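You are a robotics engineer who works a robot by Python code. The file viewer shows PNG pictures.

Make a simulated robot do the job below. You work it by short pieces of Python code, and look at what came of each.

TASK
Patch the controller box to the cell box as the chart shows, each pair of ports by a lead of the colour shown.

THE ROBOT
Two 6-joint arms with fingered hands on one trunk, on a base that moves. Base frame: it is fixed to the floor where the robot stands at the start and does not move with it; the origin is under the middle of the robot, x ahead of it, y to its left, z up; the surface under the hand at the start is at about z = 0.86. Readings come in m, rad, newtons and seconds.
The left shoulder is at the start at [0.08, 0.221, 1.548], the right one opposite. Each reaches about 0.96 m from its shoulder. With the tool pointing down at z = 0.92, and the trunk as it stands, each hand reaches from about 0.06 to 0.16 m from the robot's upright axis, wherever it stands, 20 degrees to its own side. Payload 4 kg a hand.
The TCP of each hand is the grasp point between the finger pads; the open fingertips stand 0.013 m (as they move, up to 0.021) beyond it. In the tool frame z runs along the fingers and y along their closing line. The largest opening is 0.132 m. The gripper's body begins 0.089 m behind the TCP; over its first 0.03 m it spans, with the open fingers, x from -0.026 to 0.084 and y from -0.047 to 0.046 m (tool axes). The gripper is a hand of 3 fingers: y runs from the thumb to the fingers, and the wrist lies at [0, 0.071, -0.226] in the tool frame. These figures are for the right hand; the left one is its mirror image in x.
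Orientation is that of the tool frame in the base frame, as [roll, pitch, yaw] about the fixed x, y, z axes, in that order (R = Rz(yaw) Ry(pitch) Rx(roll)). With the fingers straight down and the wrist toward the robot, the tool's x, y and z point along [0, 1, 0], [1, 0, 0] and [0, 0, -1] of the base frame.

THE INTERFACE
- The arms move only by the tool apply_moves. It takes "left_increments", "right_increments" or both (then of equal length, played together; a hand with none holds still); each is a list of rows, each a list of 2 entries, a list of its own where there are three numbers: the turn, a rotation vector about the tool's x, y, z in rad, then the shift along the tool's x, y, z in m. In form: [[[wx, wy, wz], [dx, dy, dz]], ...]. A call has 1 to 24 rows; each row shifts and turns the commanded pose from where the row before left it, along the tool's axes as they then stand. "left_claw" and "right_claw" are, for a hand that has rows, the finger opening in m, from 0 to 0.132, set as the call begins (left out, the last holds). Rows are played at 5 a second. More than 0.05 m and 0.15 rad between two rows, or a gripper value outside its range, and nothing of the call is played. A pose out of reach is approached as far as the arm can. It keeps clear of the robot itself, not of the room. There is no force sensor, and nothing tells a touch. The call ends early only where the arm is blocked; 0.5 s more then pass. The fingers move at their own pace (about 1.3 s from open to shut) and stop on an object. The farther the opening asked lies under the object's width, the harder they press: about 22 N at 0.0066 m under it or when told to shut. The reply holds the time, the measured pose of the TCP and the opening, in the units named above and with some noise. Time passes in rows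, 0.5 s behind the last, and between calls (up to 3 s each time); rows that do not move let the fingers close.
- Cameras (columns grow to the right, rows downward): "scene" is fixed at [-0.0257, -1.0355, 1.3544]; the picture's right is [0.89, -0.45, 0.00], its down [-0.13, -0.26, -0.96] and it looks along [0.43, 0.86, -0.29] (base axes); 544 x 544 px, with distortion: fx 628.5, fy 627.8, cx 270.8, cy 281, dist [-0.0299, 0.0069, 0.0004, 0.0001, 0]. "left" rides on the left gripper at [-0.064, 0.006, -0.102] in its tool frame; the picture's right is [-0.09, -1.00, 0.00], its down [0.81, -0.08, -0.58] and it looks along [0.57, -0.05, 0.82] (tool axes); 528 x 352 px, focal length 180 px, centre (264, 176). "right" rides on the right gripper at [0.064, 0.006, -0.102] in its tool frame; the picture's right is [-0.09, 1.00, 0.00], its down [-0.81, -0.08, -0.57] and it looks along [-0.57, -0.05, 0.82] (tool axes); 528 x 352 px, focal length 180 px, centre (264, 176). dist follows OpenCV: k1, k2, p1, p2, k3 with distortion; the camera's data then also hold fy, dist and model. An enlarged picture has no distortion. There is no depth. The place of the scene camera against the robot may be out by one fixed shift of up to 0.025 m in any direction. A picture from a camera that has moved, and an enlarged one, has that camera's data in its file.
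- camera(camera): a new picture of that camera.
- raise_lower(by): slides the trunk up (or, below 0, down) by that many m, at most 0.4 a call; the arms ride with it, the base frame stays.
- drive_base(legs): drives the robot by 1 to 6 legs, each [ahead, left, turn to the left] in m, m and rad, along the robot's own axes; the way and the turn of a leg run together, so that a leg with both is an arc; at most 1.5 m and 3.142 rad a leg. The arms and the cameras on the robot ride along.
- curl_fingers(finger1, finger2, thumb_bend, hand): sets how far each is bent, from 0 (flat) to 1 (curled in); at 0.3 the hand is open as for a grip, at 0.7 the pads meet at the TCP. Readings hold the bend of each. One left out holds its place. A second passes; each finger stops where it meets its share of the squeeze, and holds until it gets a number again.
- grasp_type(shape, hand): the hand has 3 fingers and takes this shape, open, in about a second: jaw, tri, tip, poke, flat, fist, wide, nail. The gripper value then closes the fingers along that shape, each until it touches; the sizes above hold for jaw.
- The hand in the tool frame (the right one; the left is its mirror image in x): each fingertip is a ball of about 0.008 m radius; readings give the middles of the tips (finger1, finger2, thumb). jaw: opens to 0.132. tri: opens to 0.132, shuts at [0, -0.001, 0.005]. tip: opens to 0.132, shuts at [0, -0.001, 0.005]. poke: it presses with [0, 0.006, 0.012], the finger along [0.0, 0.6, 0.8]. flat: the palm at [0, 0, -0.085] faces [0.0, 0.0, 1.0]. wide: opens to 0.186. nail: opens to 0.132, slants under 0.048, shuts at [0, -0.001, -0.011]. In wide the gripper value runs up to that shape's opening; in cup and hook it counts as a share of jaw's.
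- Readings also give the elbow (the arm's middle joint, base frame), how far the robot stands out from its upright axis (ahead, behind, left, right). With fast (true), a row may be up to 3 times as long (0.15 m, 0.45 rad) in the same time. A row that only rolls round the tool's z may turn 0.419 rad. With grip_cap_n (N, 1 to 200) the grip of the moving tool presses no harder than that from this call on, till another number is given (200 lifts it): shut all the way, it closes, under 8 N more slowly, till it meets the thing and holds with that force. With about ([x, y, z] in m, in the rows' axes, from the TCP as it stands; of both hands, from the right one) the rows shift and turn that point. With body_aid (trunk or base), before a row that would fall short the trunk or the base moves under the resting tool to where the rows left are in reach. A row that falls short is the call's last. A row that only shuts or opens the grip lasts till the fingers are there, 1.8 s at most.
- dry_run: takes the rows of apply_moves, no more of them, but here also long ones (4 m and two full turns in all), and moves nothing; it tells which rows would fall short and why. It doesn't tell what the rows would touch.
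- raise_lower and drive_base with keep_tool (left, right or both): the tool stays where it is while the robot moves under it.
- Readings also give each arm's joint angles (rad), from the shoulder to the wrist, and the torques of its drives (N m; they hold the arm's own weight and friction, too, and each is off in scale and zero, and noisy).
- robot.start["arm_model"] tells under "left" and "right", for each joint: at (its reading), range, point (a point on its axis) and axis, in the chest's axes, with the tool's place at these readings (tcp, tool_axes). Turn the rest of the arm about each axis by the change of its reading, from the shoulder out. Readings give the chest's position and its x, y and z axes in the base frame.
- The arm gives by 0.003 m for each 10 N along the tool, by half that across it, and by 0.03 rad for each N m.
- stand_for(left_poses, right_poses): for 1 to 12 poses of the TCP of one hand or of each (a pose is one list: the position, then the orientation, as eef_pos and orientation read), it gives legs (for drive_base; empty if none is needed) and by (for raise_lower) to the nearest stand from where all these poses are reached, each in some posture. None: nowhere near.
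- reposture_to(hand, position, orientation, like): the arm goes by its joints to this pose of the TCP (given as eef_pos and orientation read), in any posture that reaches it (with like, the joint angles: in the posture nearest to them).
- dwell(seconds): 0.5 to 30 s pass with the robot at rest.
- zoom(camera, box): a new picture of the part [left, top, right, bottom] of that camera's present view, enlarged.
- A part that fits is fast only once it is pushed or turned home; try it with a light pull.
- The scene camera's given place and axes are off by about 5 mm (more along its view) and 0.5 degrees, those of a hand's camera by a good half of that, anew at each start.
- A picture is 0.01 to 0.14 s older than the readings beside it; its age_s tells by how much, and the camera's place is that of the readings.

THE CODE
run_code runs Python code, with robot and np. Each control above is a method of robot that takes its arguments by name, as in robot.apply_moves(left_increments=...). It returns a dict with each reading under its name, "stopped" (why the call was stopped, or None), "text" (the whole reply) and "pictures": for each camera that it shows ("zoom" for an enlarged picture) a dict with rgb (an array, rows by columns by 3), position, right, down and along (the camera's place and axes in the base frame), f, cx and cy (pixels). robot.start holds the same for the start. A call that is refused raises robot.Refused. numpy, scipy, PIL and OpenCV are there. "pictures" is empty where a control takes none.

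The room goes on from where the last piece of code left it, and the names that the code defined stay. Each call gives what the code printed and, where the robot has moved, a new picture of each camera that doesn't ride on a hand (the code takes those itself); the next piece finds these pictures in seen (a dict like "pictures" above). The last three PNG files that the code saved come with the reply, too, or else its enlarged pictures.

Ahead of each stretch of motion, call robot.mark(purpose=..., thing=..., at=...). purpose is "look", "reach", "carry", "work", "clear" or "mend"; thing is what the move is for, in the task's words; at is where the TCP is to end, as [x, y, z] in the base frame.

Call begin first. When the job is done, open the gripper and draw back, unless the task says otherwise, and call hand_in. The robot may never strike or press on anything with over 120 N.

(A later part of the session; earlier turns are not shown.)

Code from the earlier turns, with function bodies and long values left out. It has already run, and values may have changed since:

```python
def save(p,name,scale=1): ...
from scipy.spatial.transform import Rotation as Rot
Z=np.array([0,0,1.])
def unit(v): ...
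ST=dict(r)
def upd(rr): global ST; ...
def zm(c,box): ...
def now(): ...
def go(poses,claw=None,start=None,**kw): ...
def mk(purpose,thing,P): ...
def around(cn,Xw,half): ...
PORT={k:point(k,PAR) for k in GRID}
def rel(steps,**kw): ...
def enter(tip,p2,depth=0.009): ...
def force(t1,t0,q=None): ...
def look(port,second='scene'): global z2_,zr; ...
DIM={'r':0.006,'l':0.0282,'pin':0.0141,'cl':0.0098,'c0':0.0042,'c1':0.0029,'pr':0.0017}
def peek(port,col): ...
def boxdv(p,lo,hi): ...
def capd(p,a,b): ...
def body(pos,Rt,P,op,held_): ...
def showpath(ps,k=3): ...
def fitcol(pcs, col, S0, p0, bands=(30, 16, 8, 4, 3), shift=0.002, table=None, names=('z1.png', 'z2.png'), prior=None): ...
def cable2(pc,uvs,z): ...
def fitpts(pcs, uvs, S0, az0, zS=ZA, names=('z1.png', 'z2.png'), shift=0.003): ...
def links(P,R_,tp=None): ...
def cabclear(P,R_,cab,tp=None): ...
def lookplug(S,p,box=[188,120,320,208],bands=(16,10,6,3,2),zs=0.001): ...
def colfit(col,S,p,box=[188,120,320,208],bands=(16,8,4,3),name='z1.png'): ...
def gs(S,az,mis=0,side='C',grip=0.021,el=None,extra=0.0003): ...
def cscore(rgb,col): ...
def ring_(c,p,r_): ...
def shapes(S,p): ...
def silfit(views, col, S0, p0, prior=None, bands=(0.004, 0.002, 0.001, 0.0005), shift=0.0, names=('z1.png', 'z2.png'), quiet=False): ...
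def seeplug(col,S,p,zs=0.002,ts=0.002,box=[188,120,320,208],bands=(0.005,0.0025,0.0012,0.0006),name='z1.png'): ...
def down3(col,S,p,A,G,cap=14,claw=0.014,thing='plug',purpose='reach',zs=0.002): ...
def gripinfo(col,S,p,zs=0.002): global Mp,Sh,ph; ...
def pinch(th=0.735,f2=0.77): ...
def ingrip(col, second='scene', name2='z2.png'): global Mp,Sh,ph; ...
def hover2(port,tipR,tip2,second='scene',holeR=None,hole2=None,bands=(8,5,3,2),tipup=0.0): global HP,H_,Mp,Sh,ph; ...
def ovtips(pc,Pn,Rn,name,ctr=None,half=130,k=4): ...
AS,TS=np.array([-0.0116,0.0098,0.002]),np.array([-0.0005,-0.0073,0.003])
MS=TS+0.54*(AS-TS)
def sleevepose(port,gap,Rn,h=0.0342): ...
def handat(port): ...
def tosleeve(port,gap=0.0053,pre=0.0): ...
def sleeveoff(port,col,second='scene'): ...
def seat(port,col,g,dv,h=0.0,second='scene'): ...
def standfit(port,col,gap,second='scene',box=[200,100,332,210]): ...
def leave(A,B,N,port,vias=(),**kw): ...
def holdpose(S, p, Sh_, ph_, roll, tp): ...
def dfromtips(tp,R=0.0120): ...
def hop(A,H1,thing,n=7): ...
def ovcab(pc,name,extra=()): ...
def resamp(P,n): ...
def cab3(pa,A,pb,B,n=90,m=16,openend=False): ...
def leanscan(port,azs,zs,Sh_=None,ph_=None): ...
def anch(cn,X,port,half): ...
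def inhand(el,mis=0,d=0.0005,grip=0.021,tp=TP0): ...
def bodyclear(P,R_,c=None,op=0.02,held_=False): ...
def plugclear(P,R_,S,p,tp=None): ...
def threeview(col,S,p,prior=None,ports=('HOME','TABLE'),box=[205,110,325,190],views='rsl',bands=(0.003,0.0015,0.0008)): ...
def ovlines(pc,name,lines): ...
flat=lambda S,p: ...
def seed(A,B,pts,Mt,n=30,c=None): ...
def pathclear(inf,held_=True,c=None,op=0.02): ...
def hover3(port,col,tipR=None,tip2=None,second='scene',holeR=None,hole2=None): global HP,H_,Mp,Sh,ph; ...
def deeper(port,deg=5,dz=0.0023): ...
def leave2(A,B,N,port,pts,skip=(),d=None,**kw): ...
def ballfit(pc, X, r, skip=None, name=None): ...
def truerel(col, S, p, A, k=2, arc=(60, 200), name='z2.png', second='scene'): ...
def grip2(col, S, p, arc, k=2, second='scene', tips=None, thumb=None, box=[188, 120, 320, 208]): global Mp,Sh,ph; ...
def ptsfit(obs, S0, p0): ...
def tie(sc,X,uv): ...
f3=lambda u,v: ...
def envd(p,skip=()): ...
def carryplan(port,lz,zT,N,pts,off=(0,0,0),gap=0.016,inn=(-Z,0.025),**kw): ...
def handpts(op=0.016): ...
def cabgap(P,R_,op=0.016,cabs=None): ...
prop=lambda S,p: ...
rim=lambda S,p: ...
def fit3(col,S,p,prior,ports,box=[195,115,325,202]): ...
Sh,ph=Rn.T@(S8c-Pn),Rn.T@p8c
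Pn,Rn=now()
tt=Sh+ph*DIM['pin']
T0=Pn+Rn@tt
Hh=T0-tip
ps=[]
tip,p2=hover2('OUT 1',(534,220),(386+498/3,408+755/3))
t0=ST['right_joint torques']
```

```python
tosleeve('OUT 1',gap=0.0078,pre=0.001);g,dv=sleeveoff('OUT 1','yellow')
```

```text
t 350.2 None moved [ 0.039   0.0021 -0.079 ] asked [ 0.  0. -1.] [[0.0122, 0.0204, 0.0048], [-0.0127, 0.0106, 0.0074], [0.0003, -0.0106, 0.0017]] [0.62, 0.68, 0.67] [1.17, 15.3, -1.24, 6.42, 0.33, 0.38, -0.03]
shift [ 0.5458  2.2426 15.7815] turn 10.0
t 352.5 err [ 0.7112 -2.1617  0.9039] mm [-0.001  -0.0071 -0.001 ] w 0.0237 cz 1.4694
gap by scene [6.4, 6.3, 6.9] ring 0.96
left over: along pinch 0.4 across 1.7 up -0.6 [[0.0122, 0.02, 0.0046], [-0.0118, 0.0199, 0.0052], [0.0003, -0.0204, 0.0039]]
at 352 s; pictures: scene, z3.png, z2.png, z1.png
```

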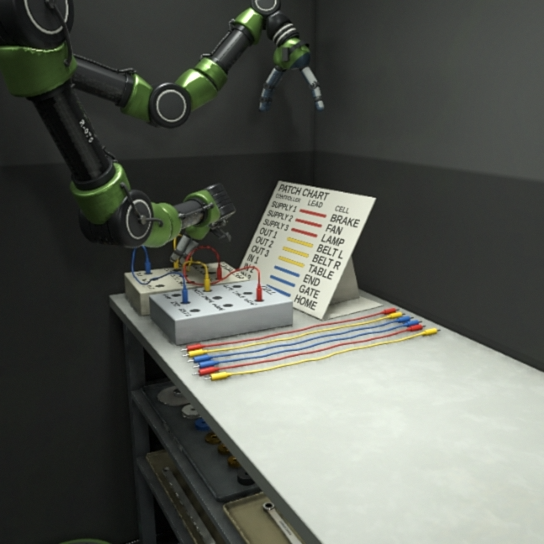

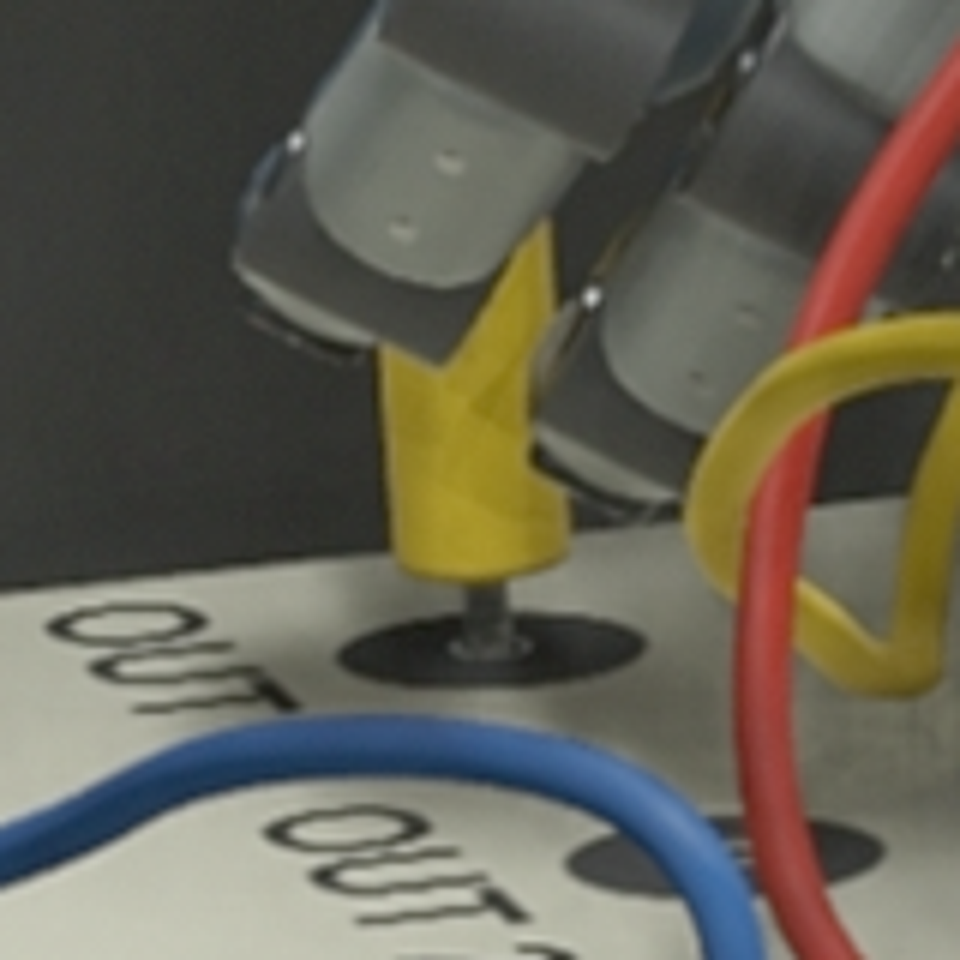

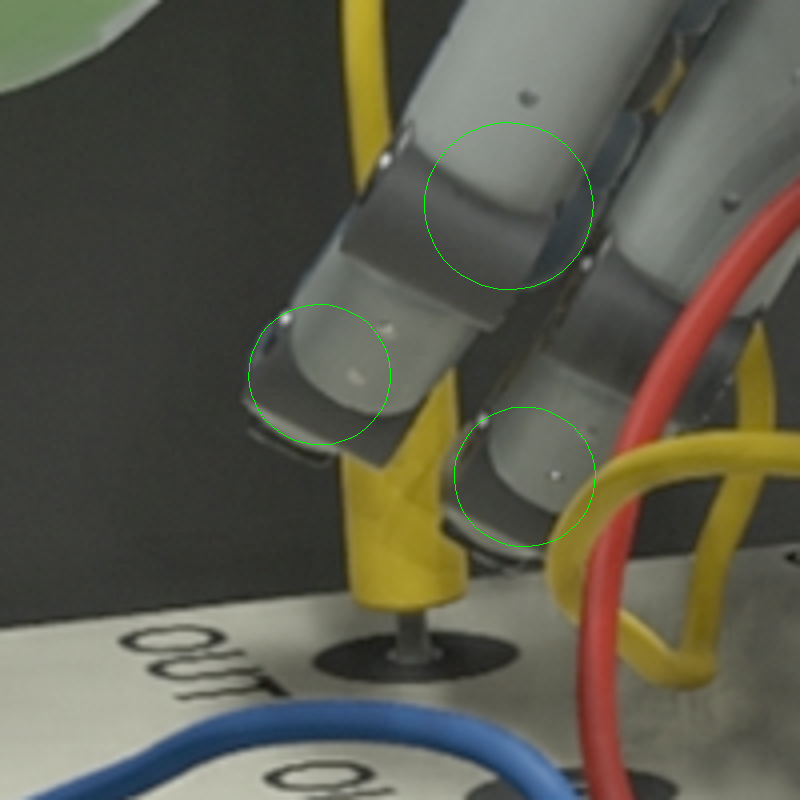

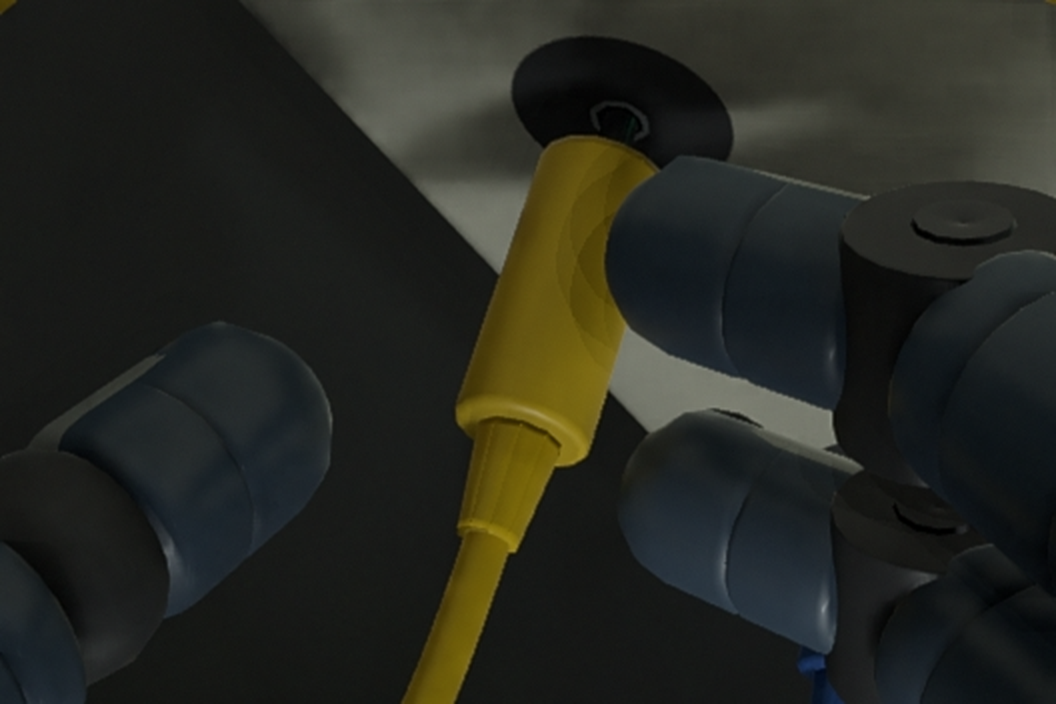

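```python
zb=around('scene',PORT['OUT 1']+[0.0,-0.06,0.08],95);save(zb,'z2.png',2)
print(bodyclear(*now()),ST['right_joint angles'],ST['right_joint torques'])
save(robot.camera(camera='left')['pictures']['left'],'z1.png',2)
```

```text
([-0.65, 0.43, 0.0, 1.15, 1.05, -0.87, 2.51], 0.49, {'left': 35, 'ctrl': 15, 'plugs': 23, 'cables': -5}) [-0.661, 0.419, 0.0, 1.185, 1.028, -0.881, 2.534] [1.42, 15.71, -1.26, 8.41, 0.7, 0.43, 0.2]
at 352 s; pictures: z2.png, z1.png
```

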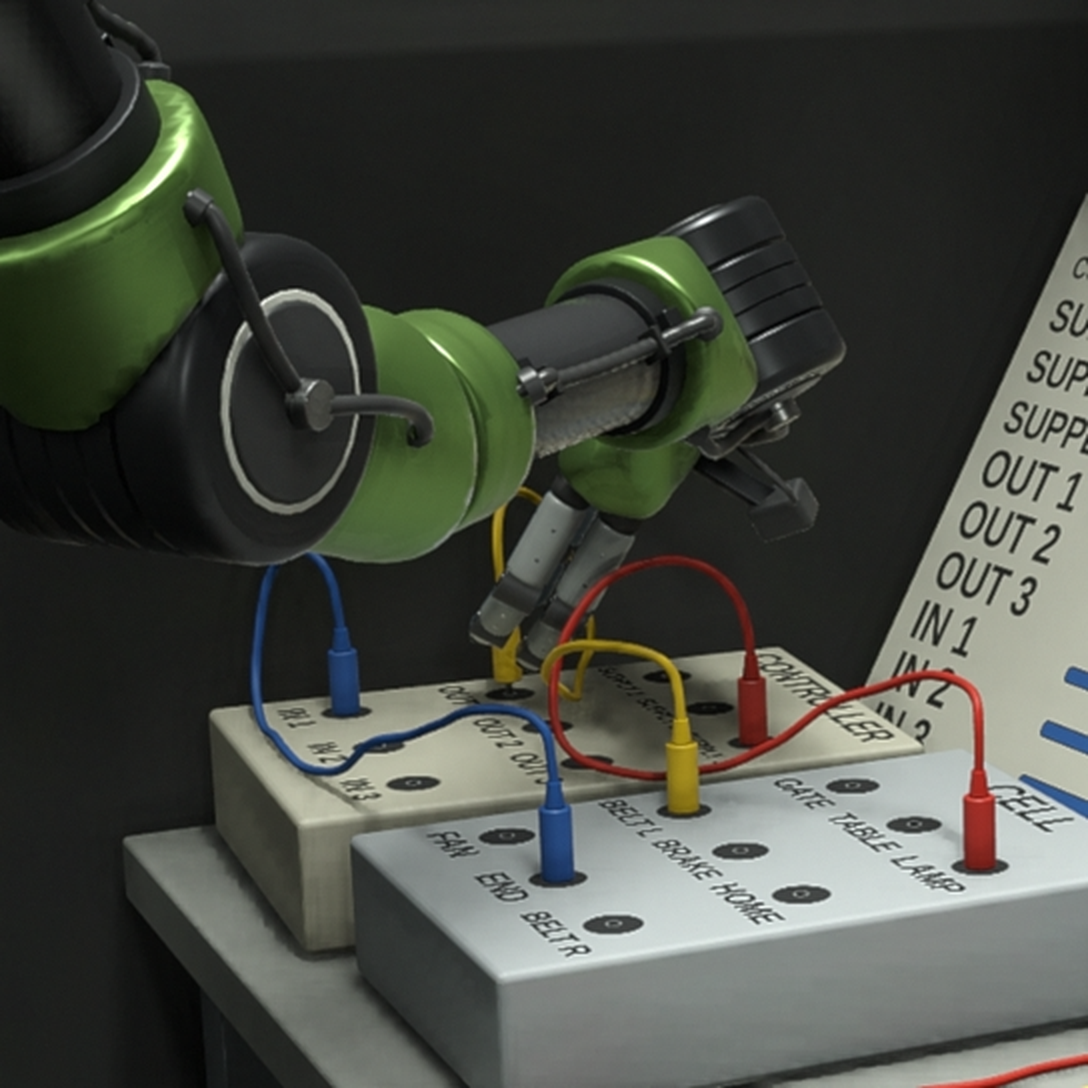

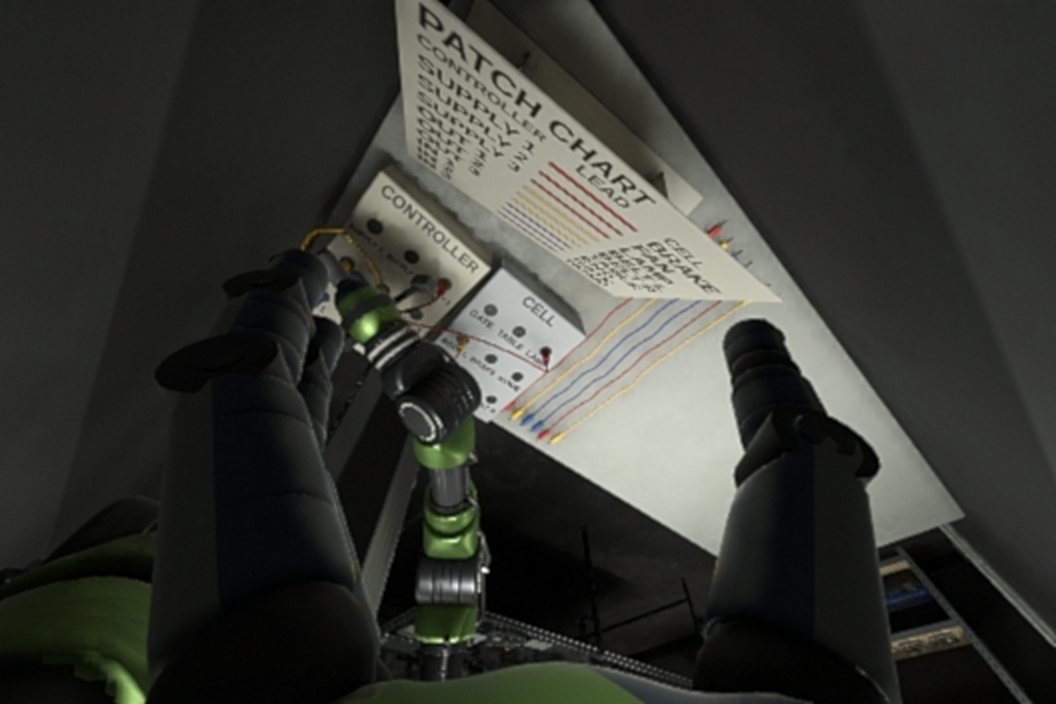

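```python
rel([dv*[1,1,0]]);Pn,Rn=handat('OUT 1');dv=PORT['OUT 1']+[0,0,g+0.0342]-Pn-Rn@MS;u=unit((Rn@(AS-TS))*[1,1,0]);n=np.cross(u,Z);print(dv@u*1e3,dv@n*1e3,dv[2]*1e3)
if abs(dv@n)<0.0012: g=seat('OUT 1','yellow',g,dv,h=-0.0005-dv[2])
```

```text
t 353.3 None moved [-1.8397  0.2512  1.5562] asked [-1.2266  1.3004  0.    ] [[0.0122, 0.02, 0.0046], [-0.0118, 0.0199, 0.0052], [0.0003, -0.0204, 0.0039]] [0.63, 0.63, 0.63] [1.0, 16.69, -1.21, 7.71, 0.61, 0.56, 0.2]
-0.09989862643826324 -0.684458159626105 -0.08557637867917837
[[0.0122, 0.02, 0.0046], [-0.0123, 0.0111, 0.0019], [0.0008, -0.0024, 0.0023]] tip distance 18.8 [-0.9309 -2.4833 -2.3485]
t 355.8 None moved [-1.9623 -0.2454 -5.9693] asked [  0.4433  -0.531  -12.7856] [[0.0122, 0.02, 0.0046], [-0.0126, 0.0033, -0.0026], [0.0001, -0.0092, 0.0042]] [0.63, 0.74, 0.68] [3.77, 8.97, -1.19, 1.96, -2.05, 0.54, -0.86]
force [  3.3237  -2.3599 -13.2769]
gap by scene [5.2, 4.8, 4.4] ring 0.94
at 356 s; pictures: scene, z1.png, z2.png
```

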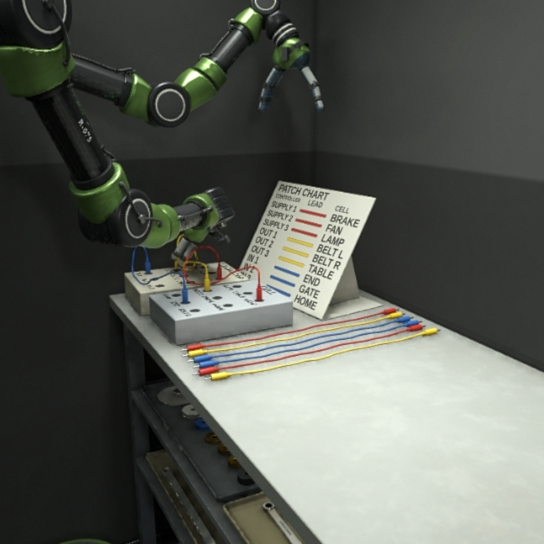

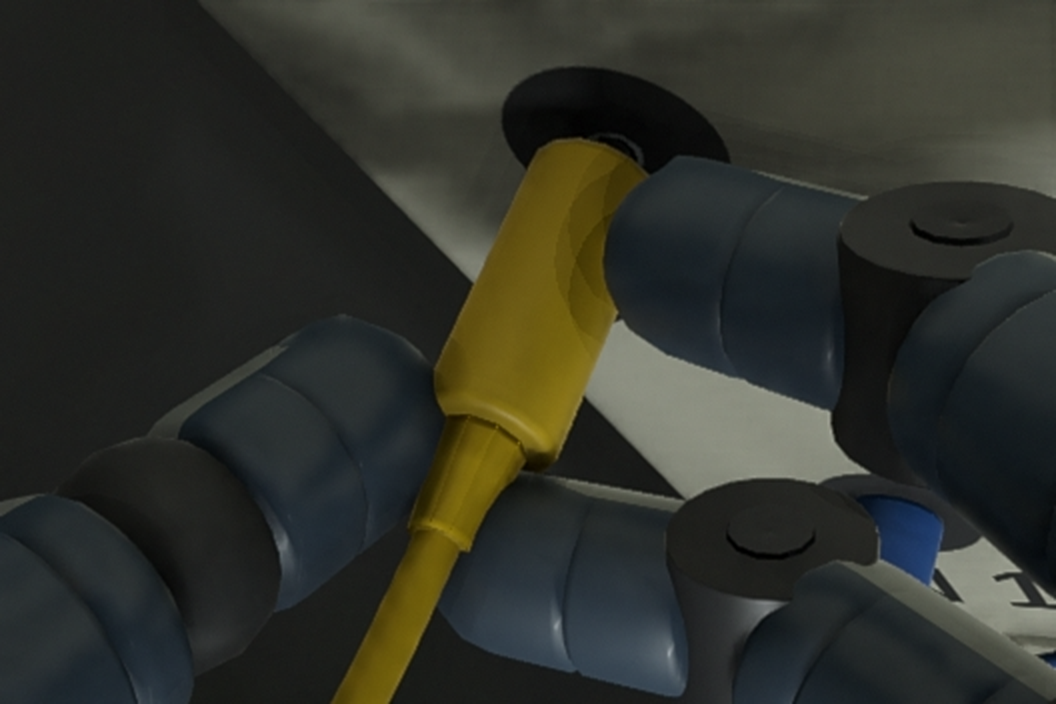

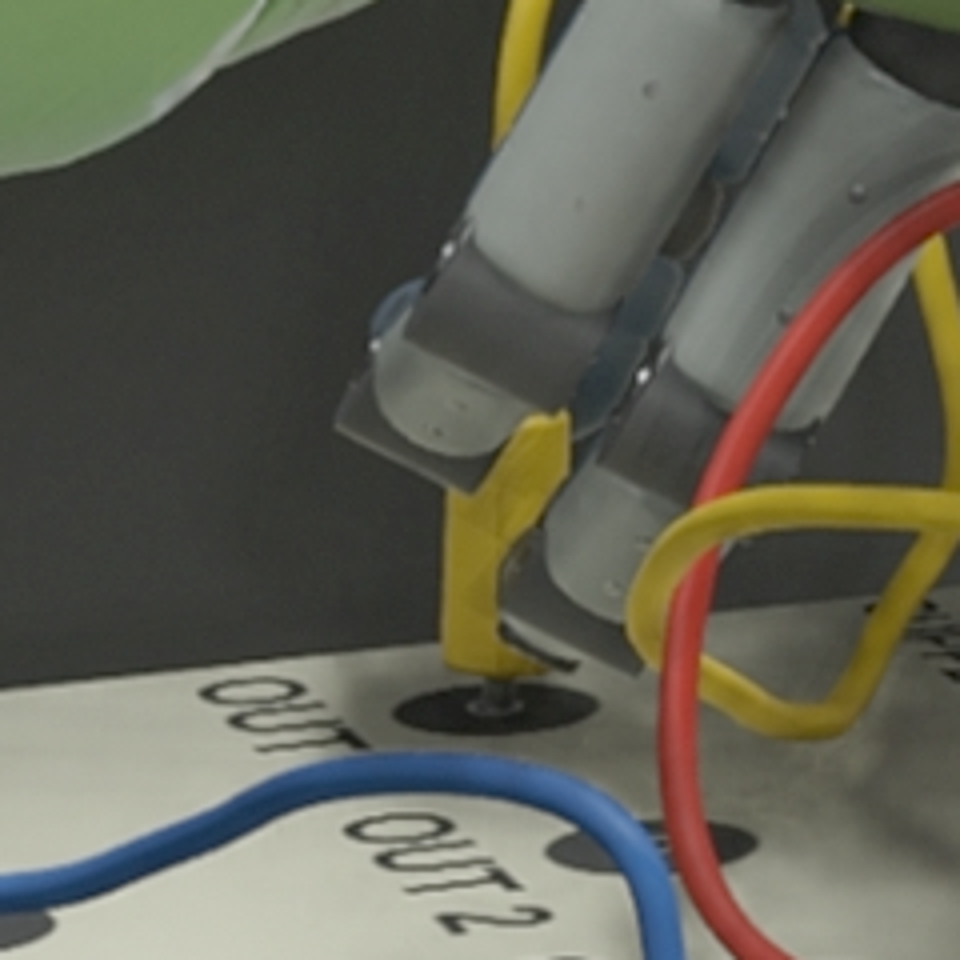

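```python
mk('mend','yellow plug into OUT 1',now()[0]+[0,0,0.005])
rel([[0,0,0.004],[0,0,0.0035]]);rel([[0,0,0.002],[0,0,0.0017]],right_claw=0.024)
gp,top,Mo,_=standfit('OUT 1','yellow',0.005);g,dv=sleeveoff('OUT 1','yellow')
```

```text
t 356.9 None moved [ 1.4246 -0.0596  0.6047] asked [0.  0.  7.5] [[0.0122, 0.02, 0.0046], [-0.0115, 0.0044, -0.0009], [-0.0003, -0.0085, 0.003]] [0.63, 0.73, 0.69] [1.99, 13.46, -1.18, 6.78, -0.16, 0.2, 0.02]
t 358.0 None moved [-0.8134 -0.6746  2.388 ] asked [0.  0.  3.7] [[0.0122, 0.02, 0.0046], [-0.0121, 0.0209, 0.0053], [0.0001, -0.0219, 0.0042]] [0.63, 0.62, 0.62] [1.3, 15.7, -1.3, 8.26, 0.65, 0.41, 0.19]
gap 4.7 sleeve off axis: along -0.9 across -2.2 pinch off axis: along -0.5 across 2.7 over rim 5.1 n [-0.52  0.85  0.  ]
gap by scene [4.9, 4.5, 5.0] ring 0.94
left over: along pinch -0.2 across -1.0 up -0.5 [[0.0122, 0.02, 0.0046], [-0.0121, 0.0209, 0.0053], [0.0001, -0.0219, 0.0042]]
at 358 s; pictures: scene, z3.png, z2.png, z1.png
```

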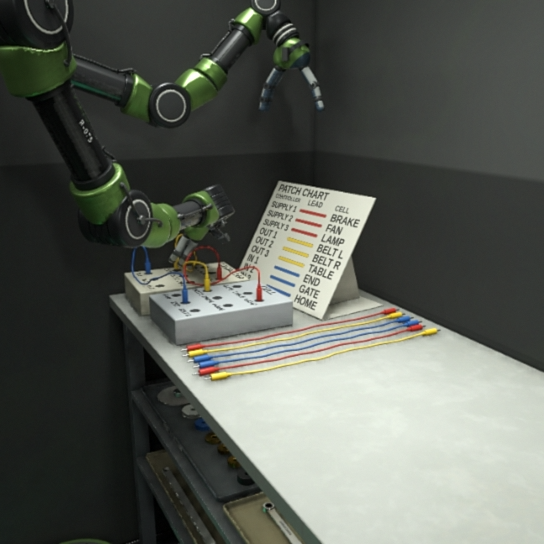

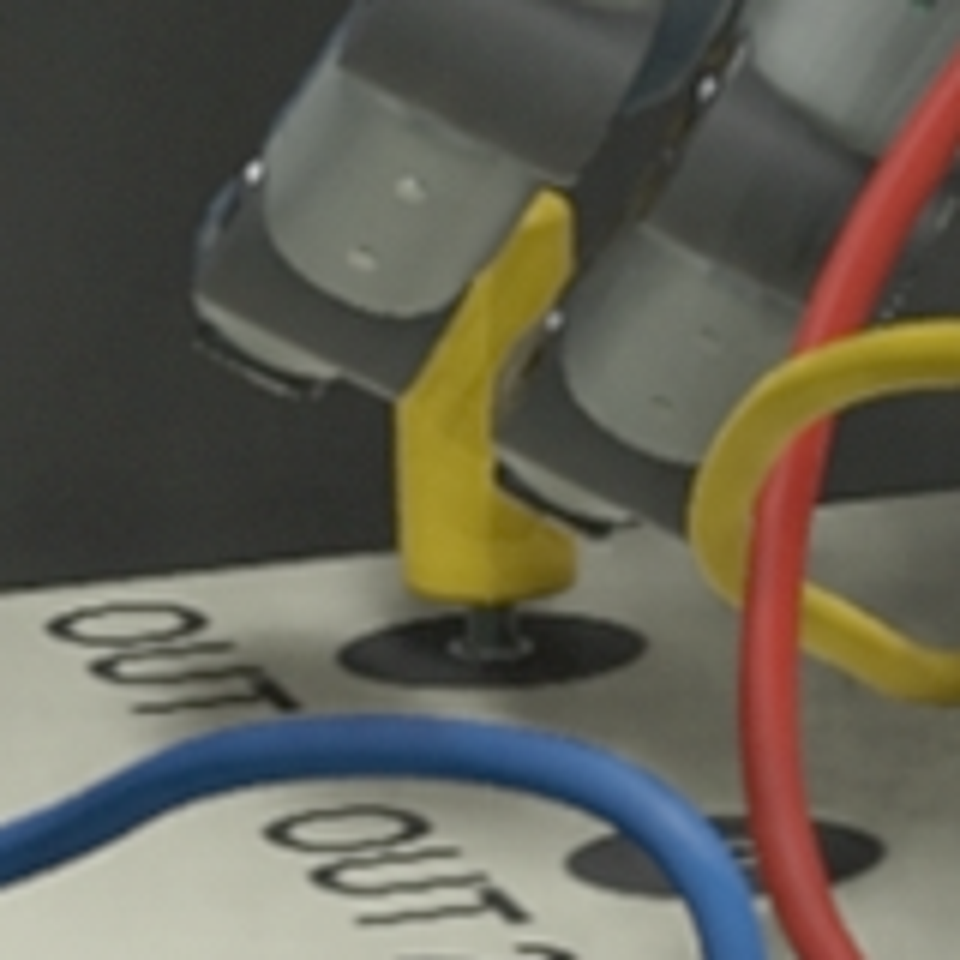

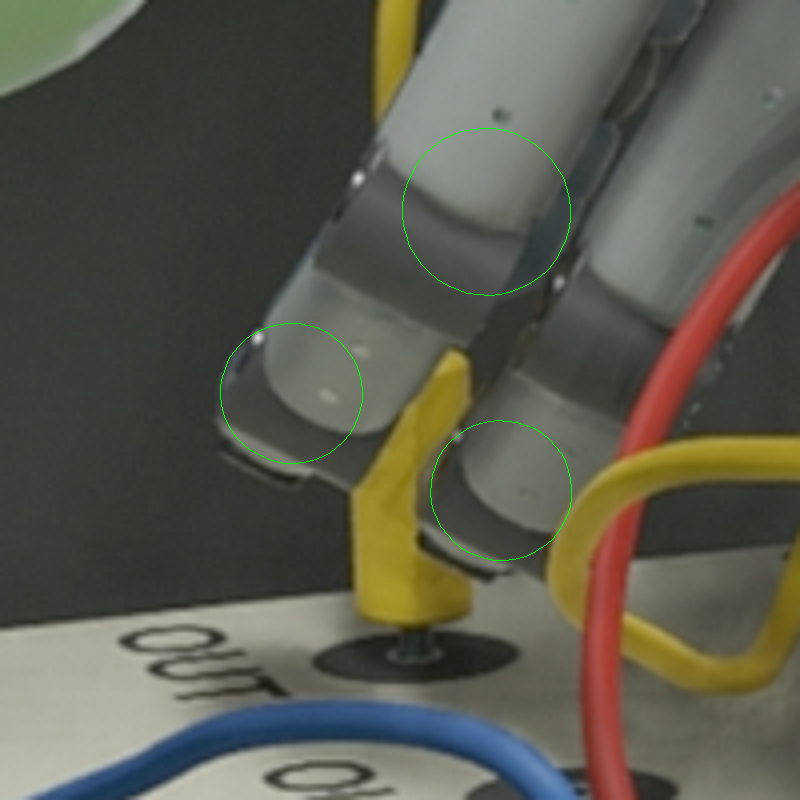

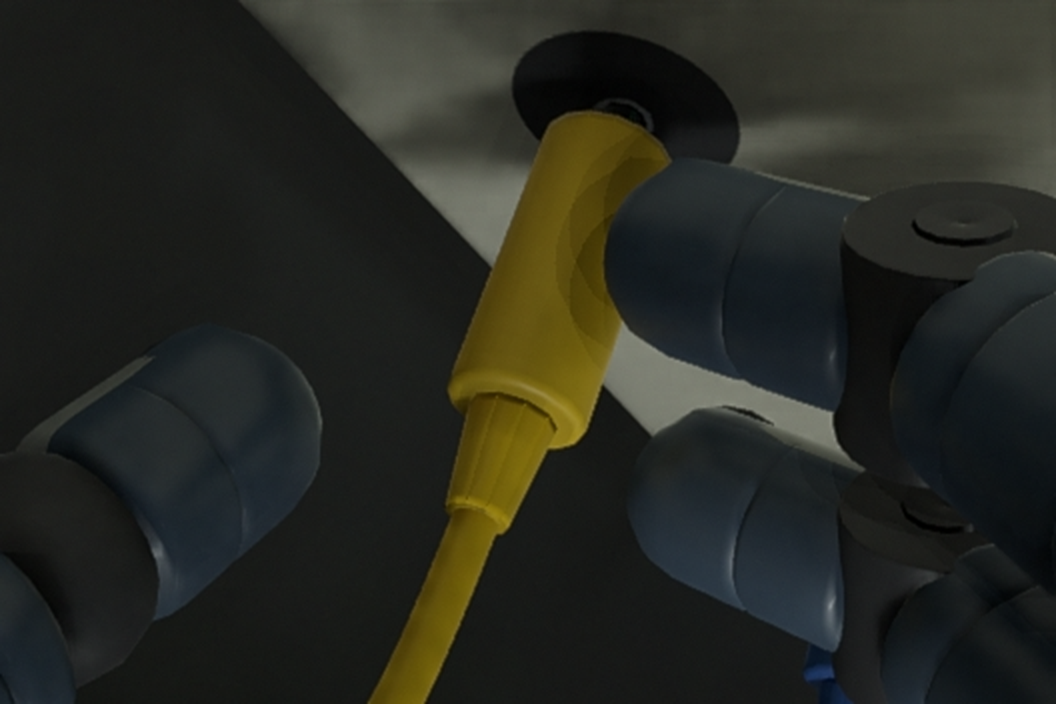

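```python
def sl_off(port,g,top):
    Pn,Rn=handat(port);dv=PORT[port]+top+[0,0,g+0.0342]-Pn-Rn@MS;u=unit((Rn@(AS-TS))*[1,1,0]);n=np.cross(u,Z);print('to go: along %.1f across %.1f up %.1f'%(dv@u*1e3,dv@n*1e3,dv[2]*1e3));return dv,u,n
dv,u,n=sl_off('OUT 1',0.0048,top*0.85);rel([dv*[1,1,0]]);dv,u,n=sl_off('OUT 1',0.0048,top*0.85)
```

```text
to go: along -1.0 across -2.8 up -0.6
t 358.9 None moved [ 2.9381 -0.7659 -0.5818] asked [ 2.343 -1.899  0.   ] [[0.0122, 0.02, 0.0046], [-0.0119, 0.0203, 0.0051], [0.0001, -0.0219, 0.0042]] [0.63, 0.62, 0.62] [0.94, 16.63, -1.22, 7.94, 0.57, 0.56, 0.19]
to go: along 0.1 across -0.2 up 0.4
at 359 s; pictures: scene, 1510_zoom.png, 1511_zoom.png, 1512_zoom.png
```

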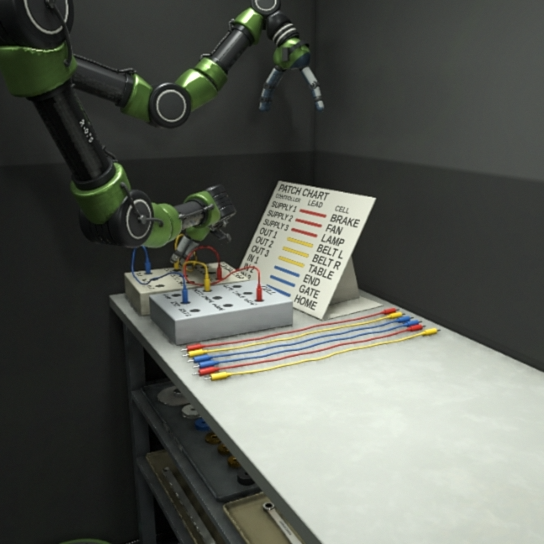

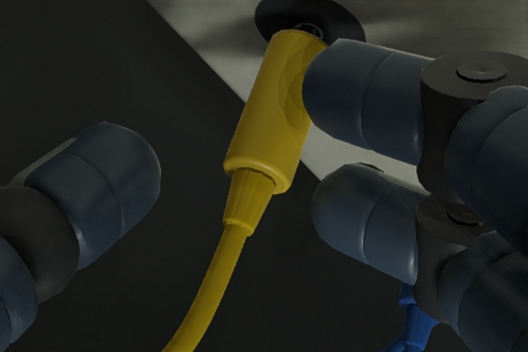

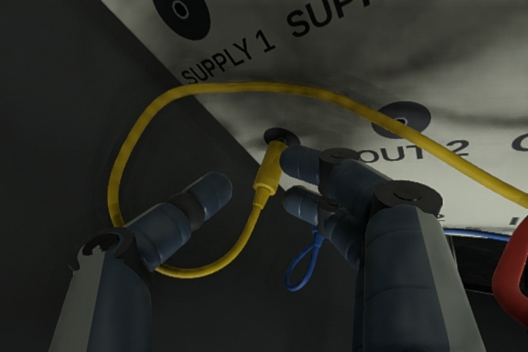

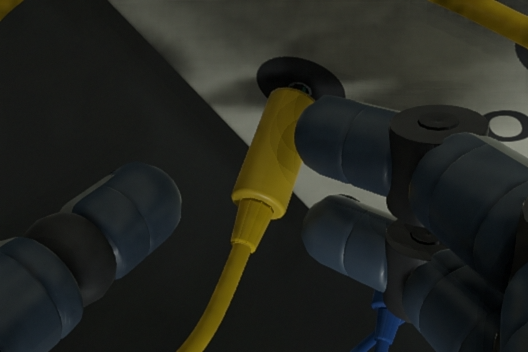

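```python
t0=ST['right_joint torques']
r=upd(robot.curl_fingers(finger1=0.635,finger2=0.715,thumb_bend=0.72,hand='right'));tp=np.array(r['right_fingertips']);print(tp.tolist(),r['right_bend'],np.linalg.norm(tp[1]-tp[2])*1e3,force(r['right_joint torques'],t0))
gp,top2,Mo,_=standfit('OUT 1','yellow',0.0048);save(zm('right',[200,110,332,198]),'z1.png',2)
```

```text
[[0.0127, 0.0193, 0.005], [-0.0118, 0.0129, 0.0067], [-0.0009, -0.0037, 0.0017]] [0.63, 0.66, 0.73] 20.478525337533465 [ 0.4803 -1.2448 -1.8767]
gap 4.7 sleeve off axis: along 1.0 across -1.6 pinch off axis: along 2.4 across -1.3 over rim 4.3 n [-0.52  0.85  0.  ]
at 360 s; pictures: scene, z2.png, z1.png
```

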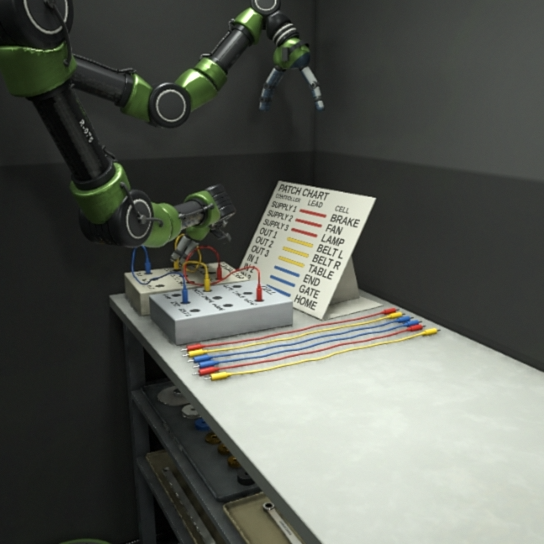

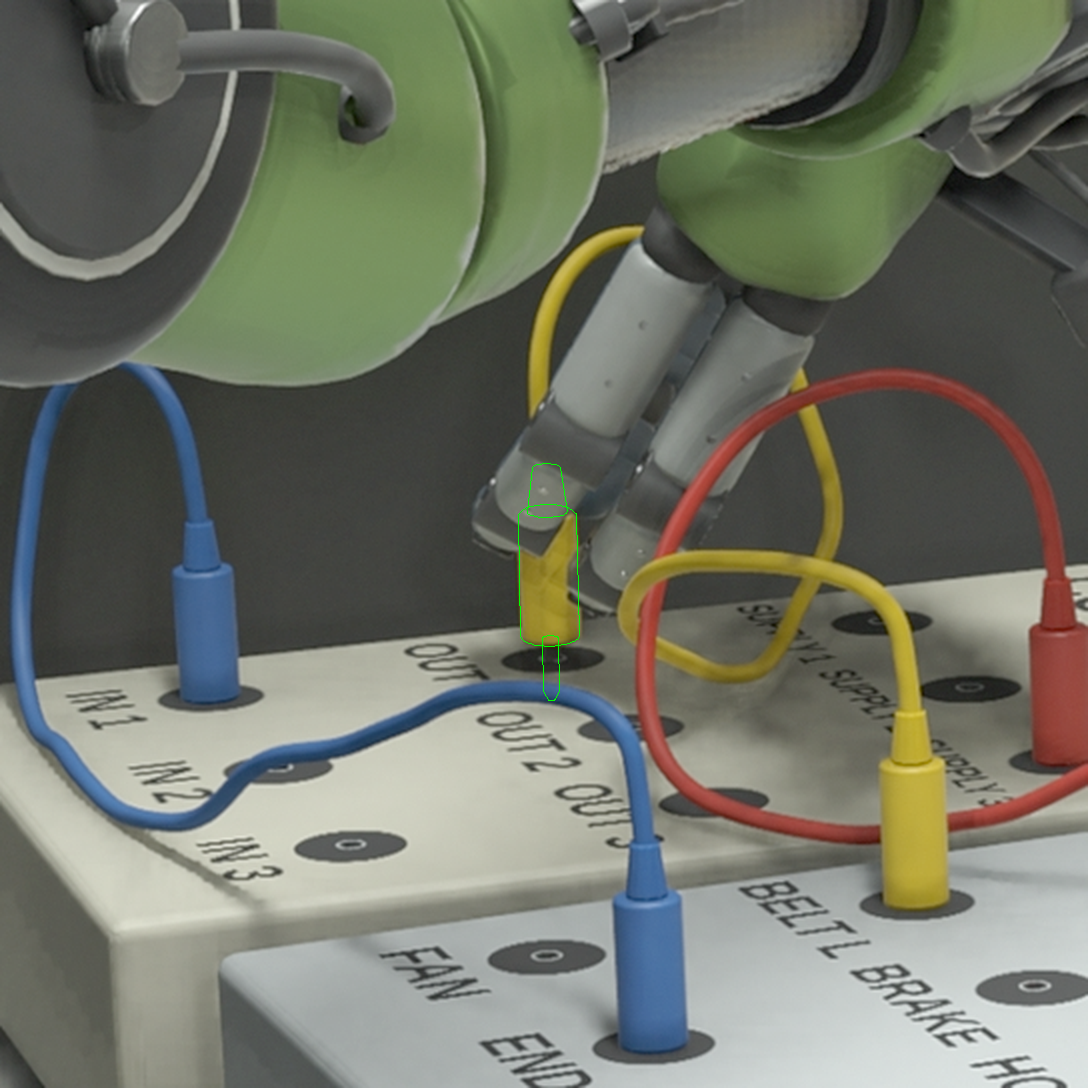

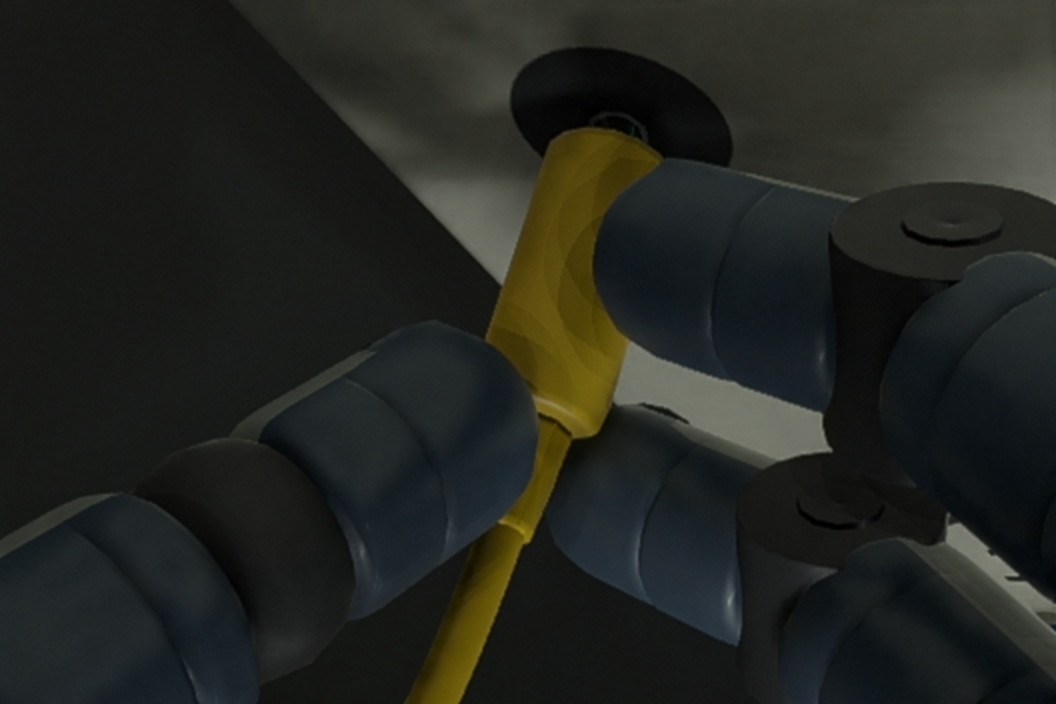

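```python
mk('work','yellow plug into OUT 1',now()[0]-[0,0,0.005])
lat=n*0.0012-u*0.0006
rel([lat*0.7-Z*0.002,lat*0.3-Z*0.0025,-Z*0.0025]);print('force',force(ST['right_joint torques'],t0))
gp,top2,Mo,_=standfit('OUT 1','yellow',0.003);g=peek('OUT 1','yellow')
```

```text
t 361.7 None moved [-0.3374 -0.0284 -5.8349] asked [-0.1137  1.3368 -7.    ] [[0.0127, 0.0193, 0.005], [-0.012, 0.0091, 0.0047], [0.0006, -0.0122, 0.006]] [0.63, 0.7, 0.7] [2.96, 14.72, -1.22, 5.57, -0.64, 1.3, -0.54]
force [ 4.4139  1.0607 -6.531 ]
gap 4.4 sleeve off axis: along -3.4 across -0.7 pinch off axis: along -2.6 across 1.8 over rim 0.8 n [-0.52  0.85  0.  ]
gap by scene [5.0, 4.8, 4.9] ring 0.93
at 362 s; pictures: scene, z1.png, z2.png
```

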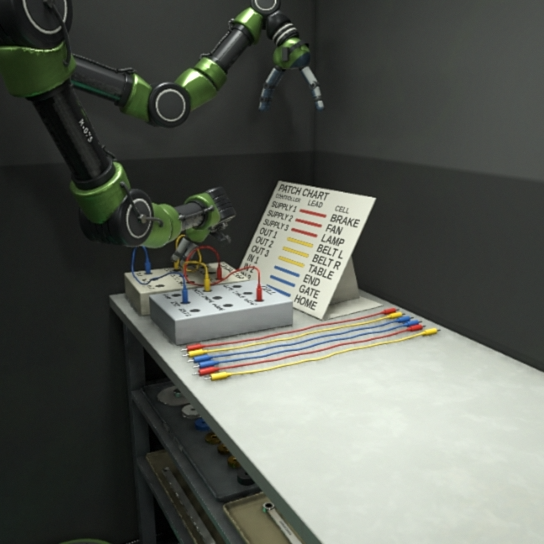

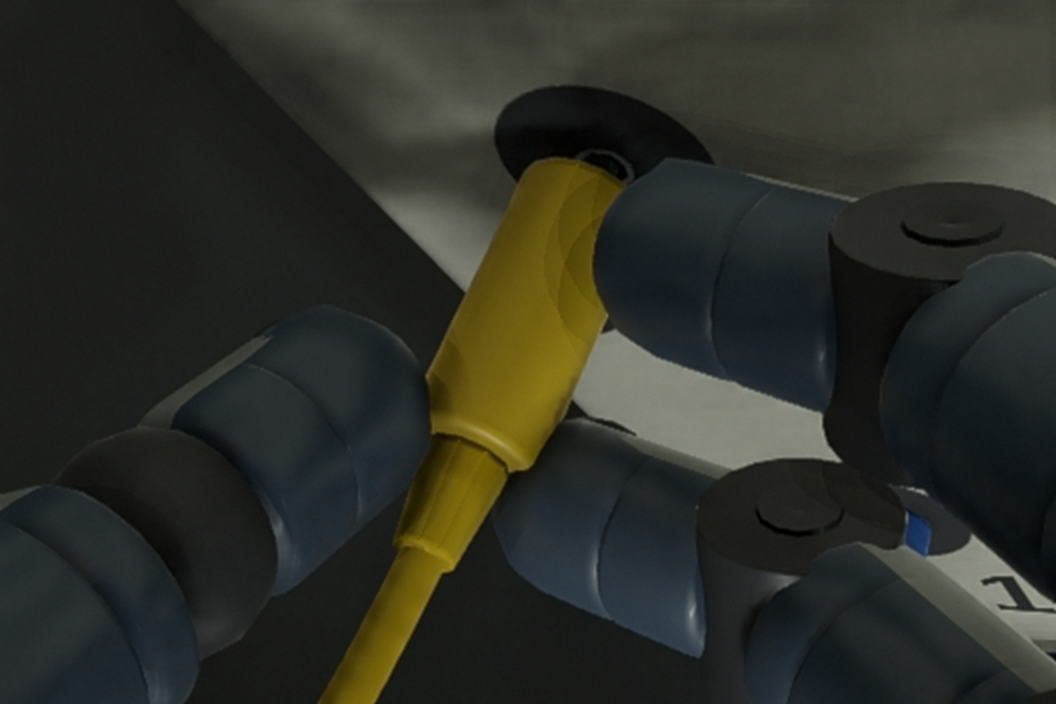

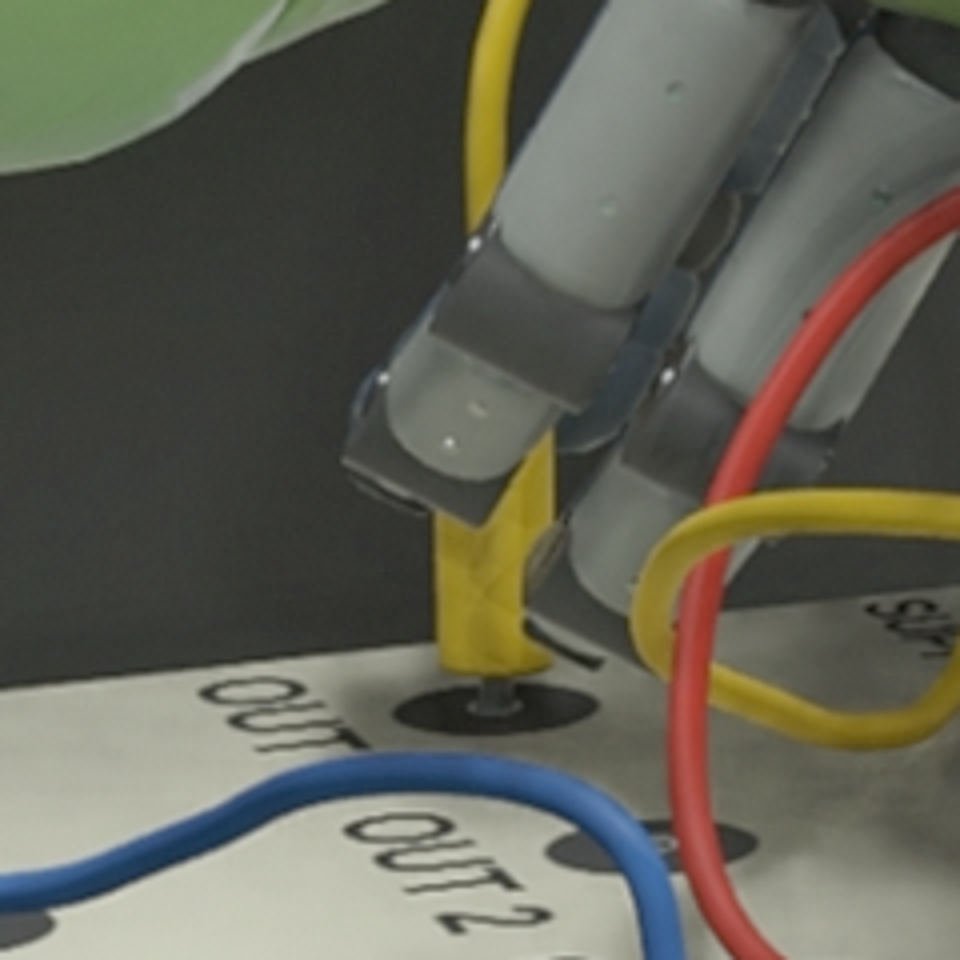

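```python
Pn,Rn=now();yt=unit(Rn[:,1]*[1,1,0]);print(yt,yt@u,yt@n,Rn.T@Z)
rel([yt*0.0022-Z*0.0005,yt*0.002-Z*0.0005]);print('force',force(ST['right_joint torques'],t0))
gp,top2,Mo,_=standfit('OUT 1','yellow',0.004);g=peek('OUT 1','yellow')
```

```text
[-0.5454 -0.8382 -0.    ] 0.902416958995706 -0.43086382084939834 [-0.5096 -0.3563 -0.7832]
t 362.5 None moved [2.0923 0.1755 1.8537] asked [-2.2907 -3.5203 -1.    ] [[0.0127, 0.0193, 0.005], [-0.0119, 0.0132, 0.0063], [-0.0002, -0.0027, 0.0012]] [0.63, 0.66, 0.76] [3.15, 7.67, -1.23, 3.11, -1.72, -0.35, -0.5]
force [ -0.3097  -5.9682 -10.1141]
gap 3.5 sleeve off axis: along 0.9 across -3.5 pinch off axis: along 2.5 across -1.5 over rim 1.8 n [-0.52  0.85  0.  ]
gap by scene [2.9, 2.8, 2.7] ring 0.88
at 362 s; pictures: scene, z1.png, z2.png
```

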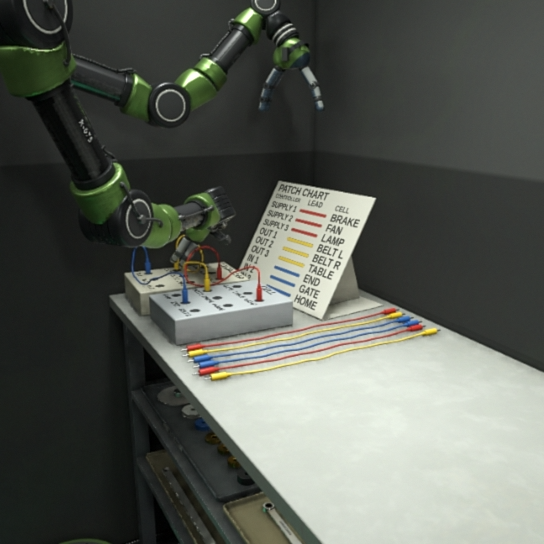

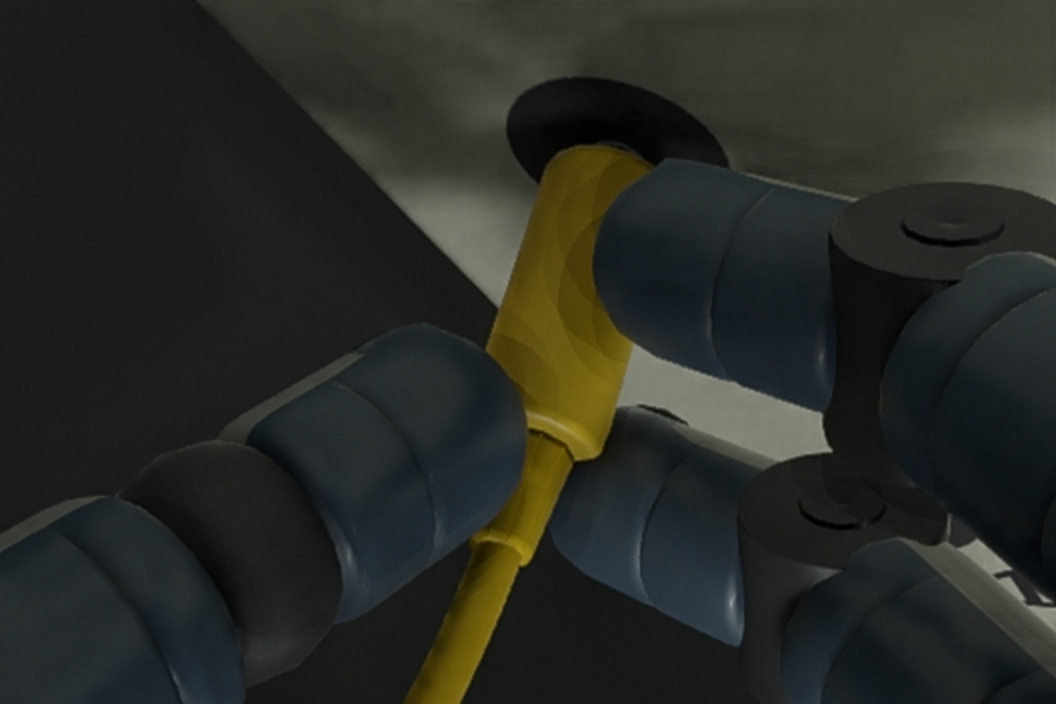

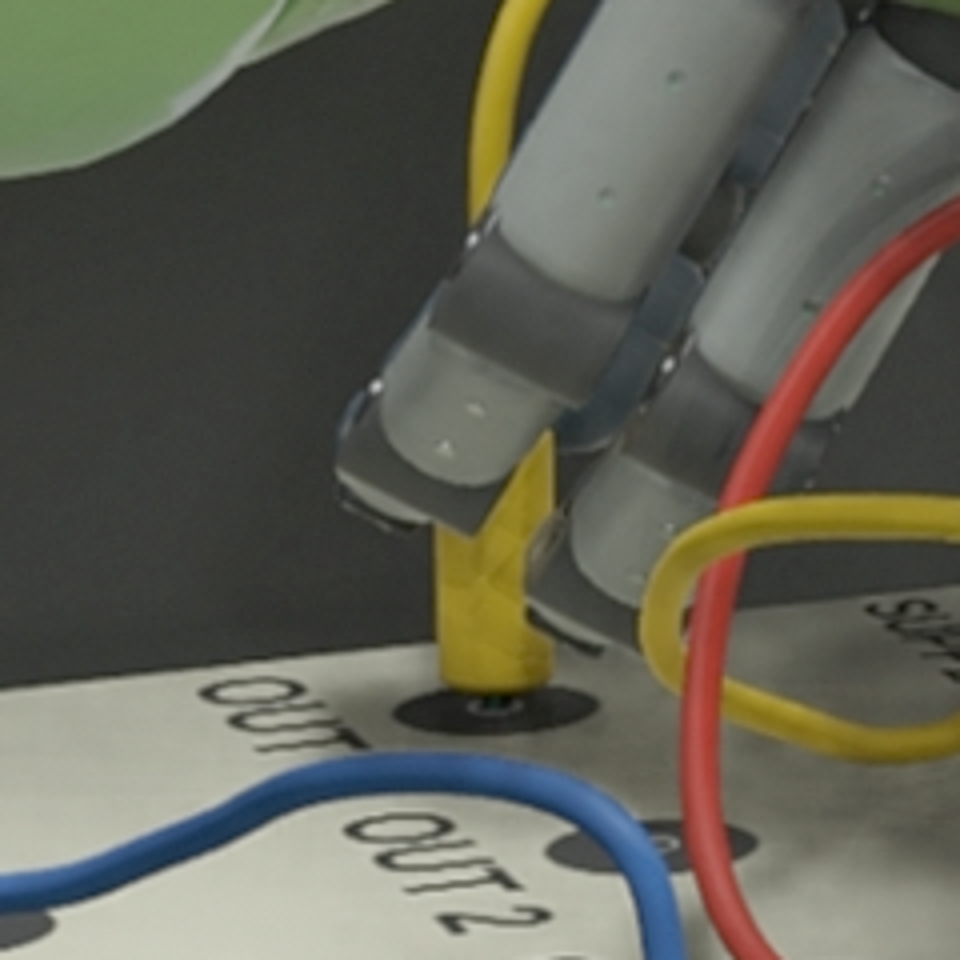

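```python
rel([-yt*0.0012+n*0.0007-Z*0.001,-yt*0.0008+n*0.0005-Z*0.002,-Z*0.002]);print('force',force(ST['right_joint torques'],t0))
gp,top2,Mo,_=standfit('OUT 1','yellow',0.001);g=peek('OUT 1','yellow')
```

```text
t 363.6 None moved [-0.4994  1.2034 -4.3978] asked [ 0.4652  2.7003 -5.    ] [[0.0127, 0.0193, 0.005], [-0.0121, 0.0138, 0.0073], [-0.0007, -0.0032, 0.0003]] [0.63, 0.66, 0.77] [2.43, 8.26, -1.15, 2.24, -1.77, 0.15, -0.75]
force [  1.2737  -1.8833 -13.0124]
gap -0.2 sleeve off axis: along 0.8 across -3.3 pinch off axis: along 1.8 across -0.3 over rim 1.8 n [-0.52  0.85  0.  ]
gap by scene [-0.8, -0.7, -0.6] ring 0.79
at 364 s; pictures: scene, z1.png, z2.png
```

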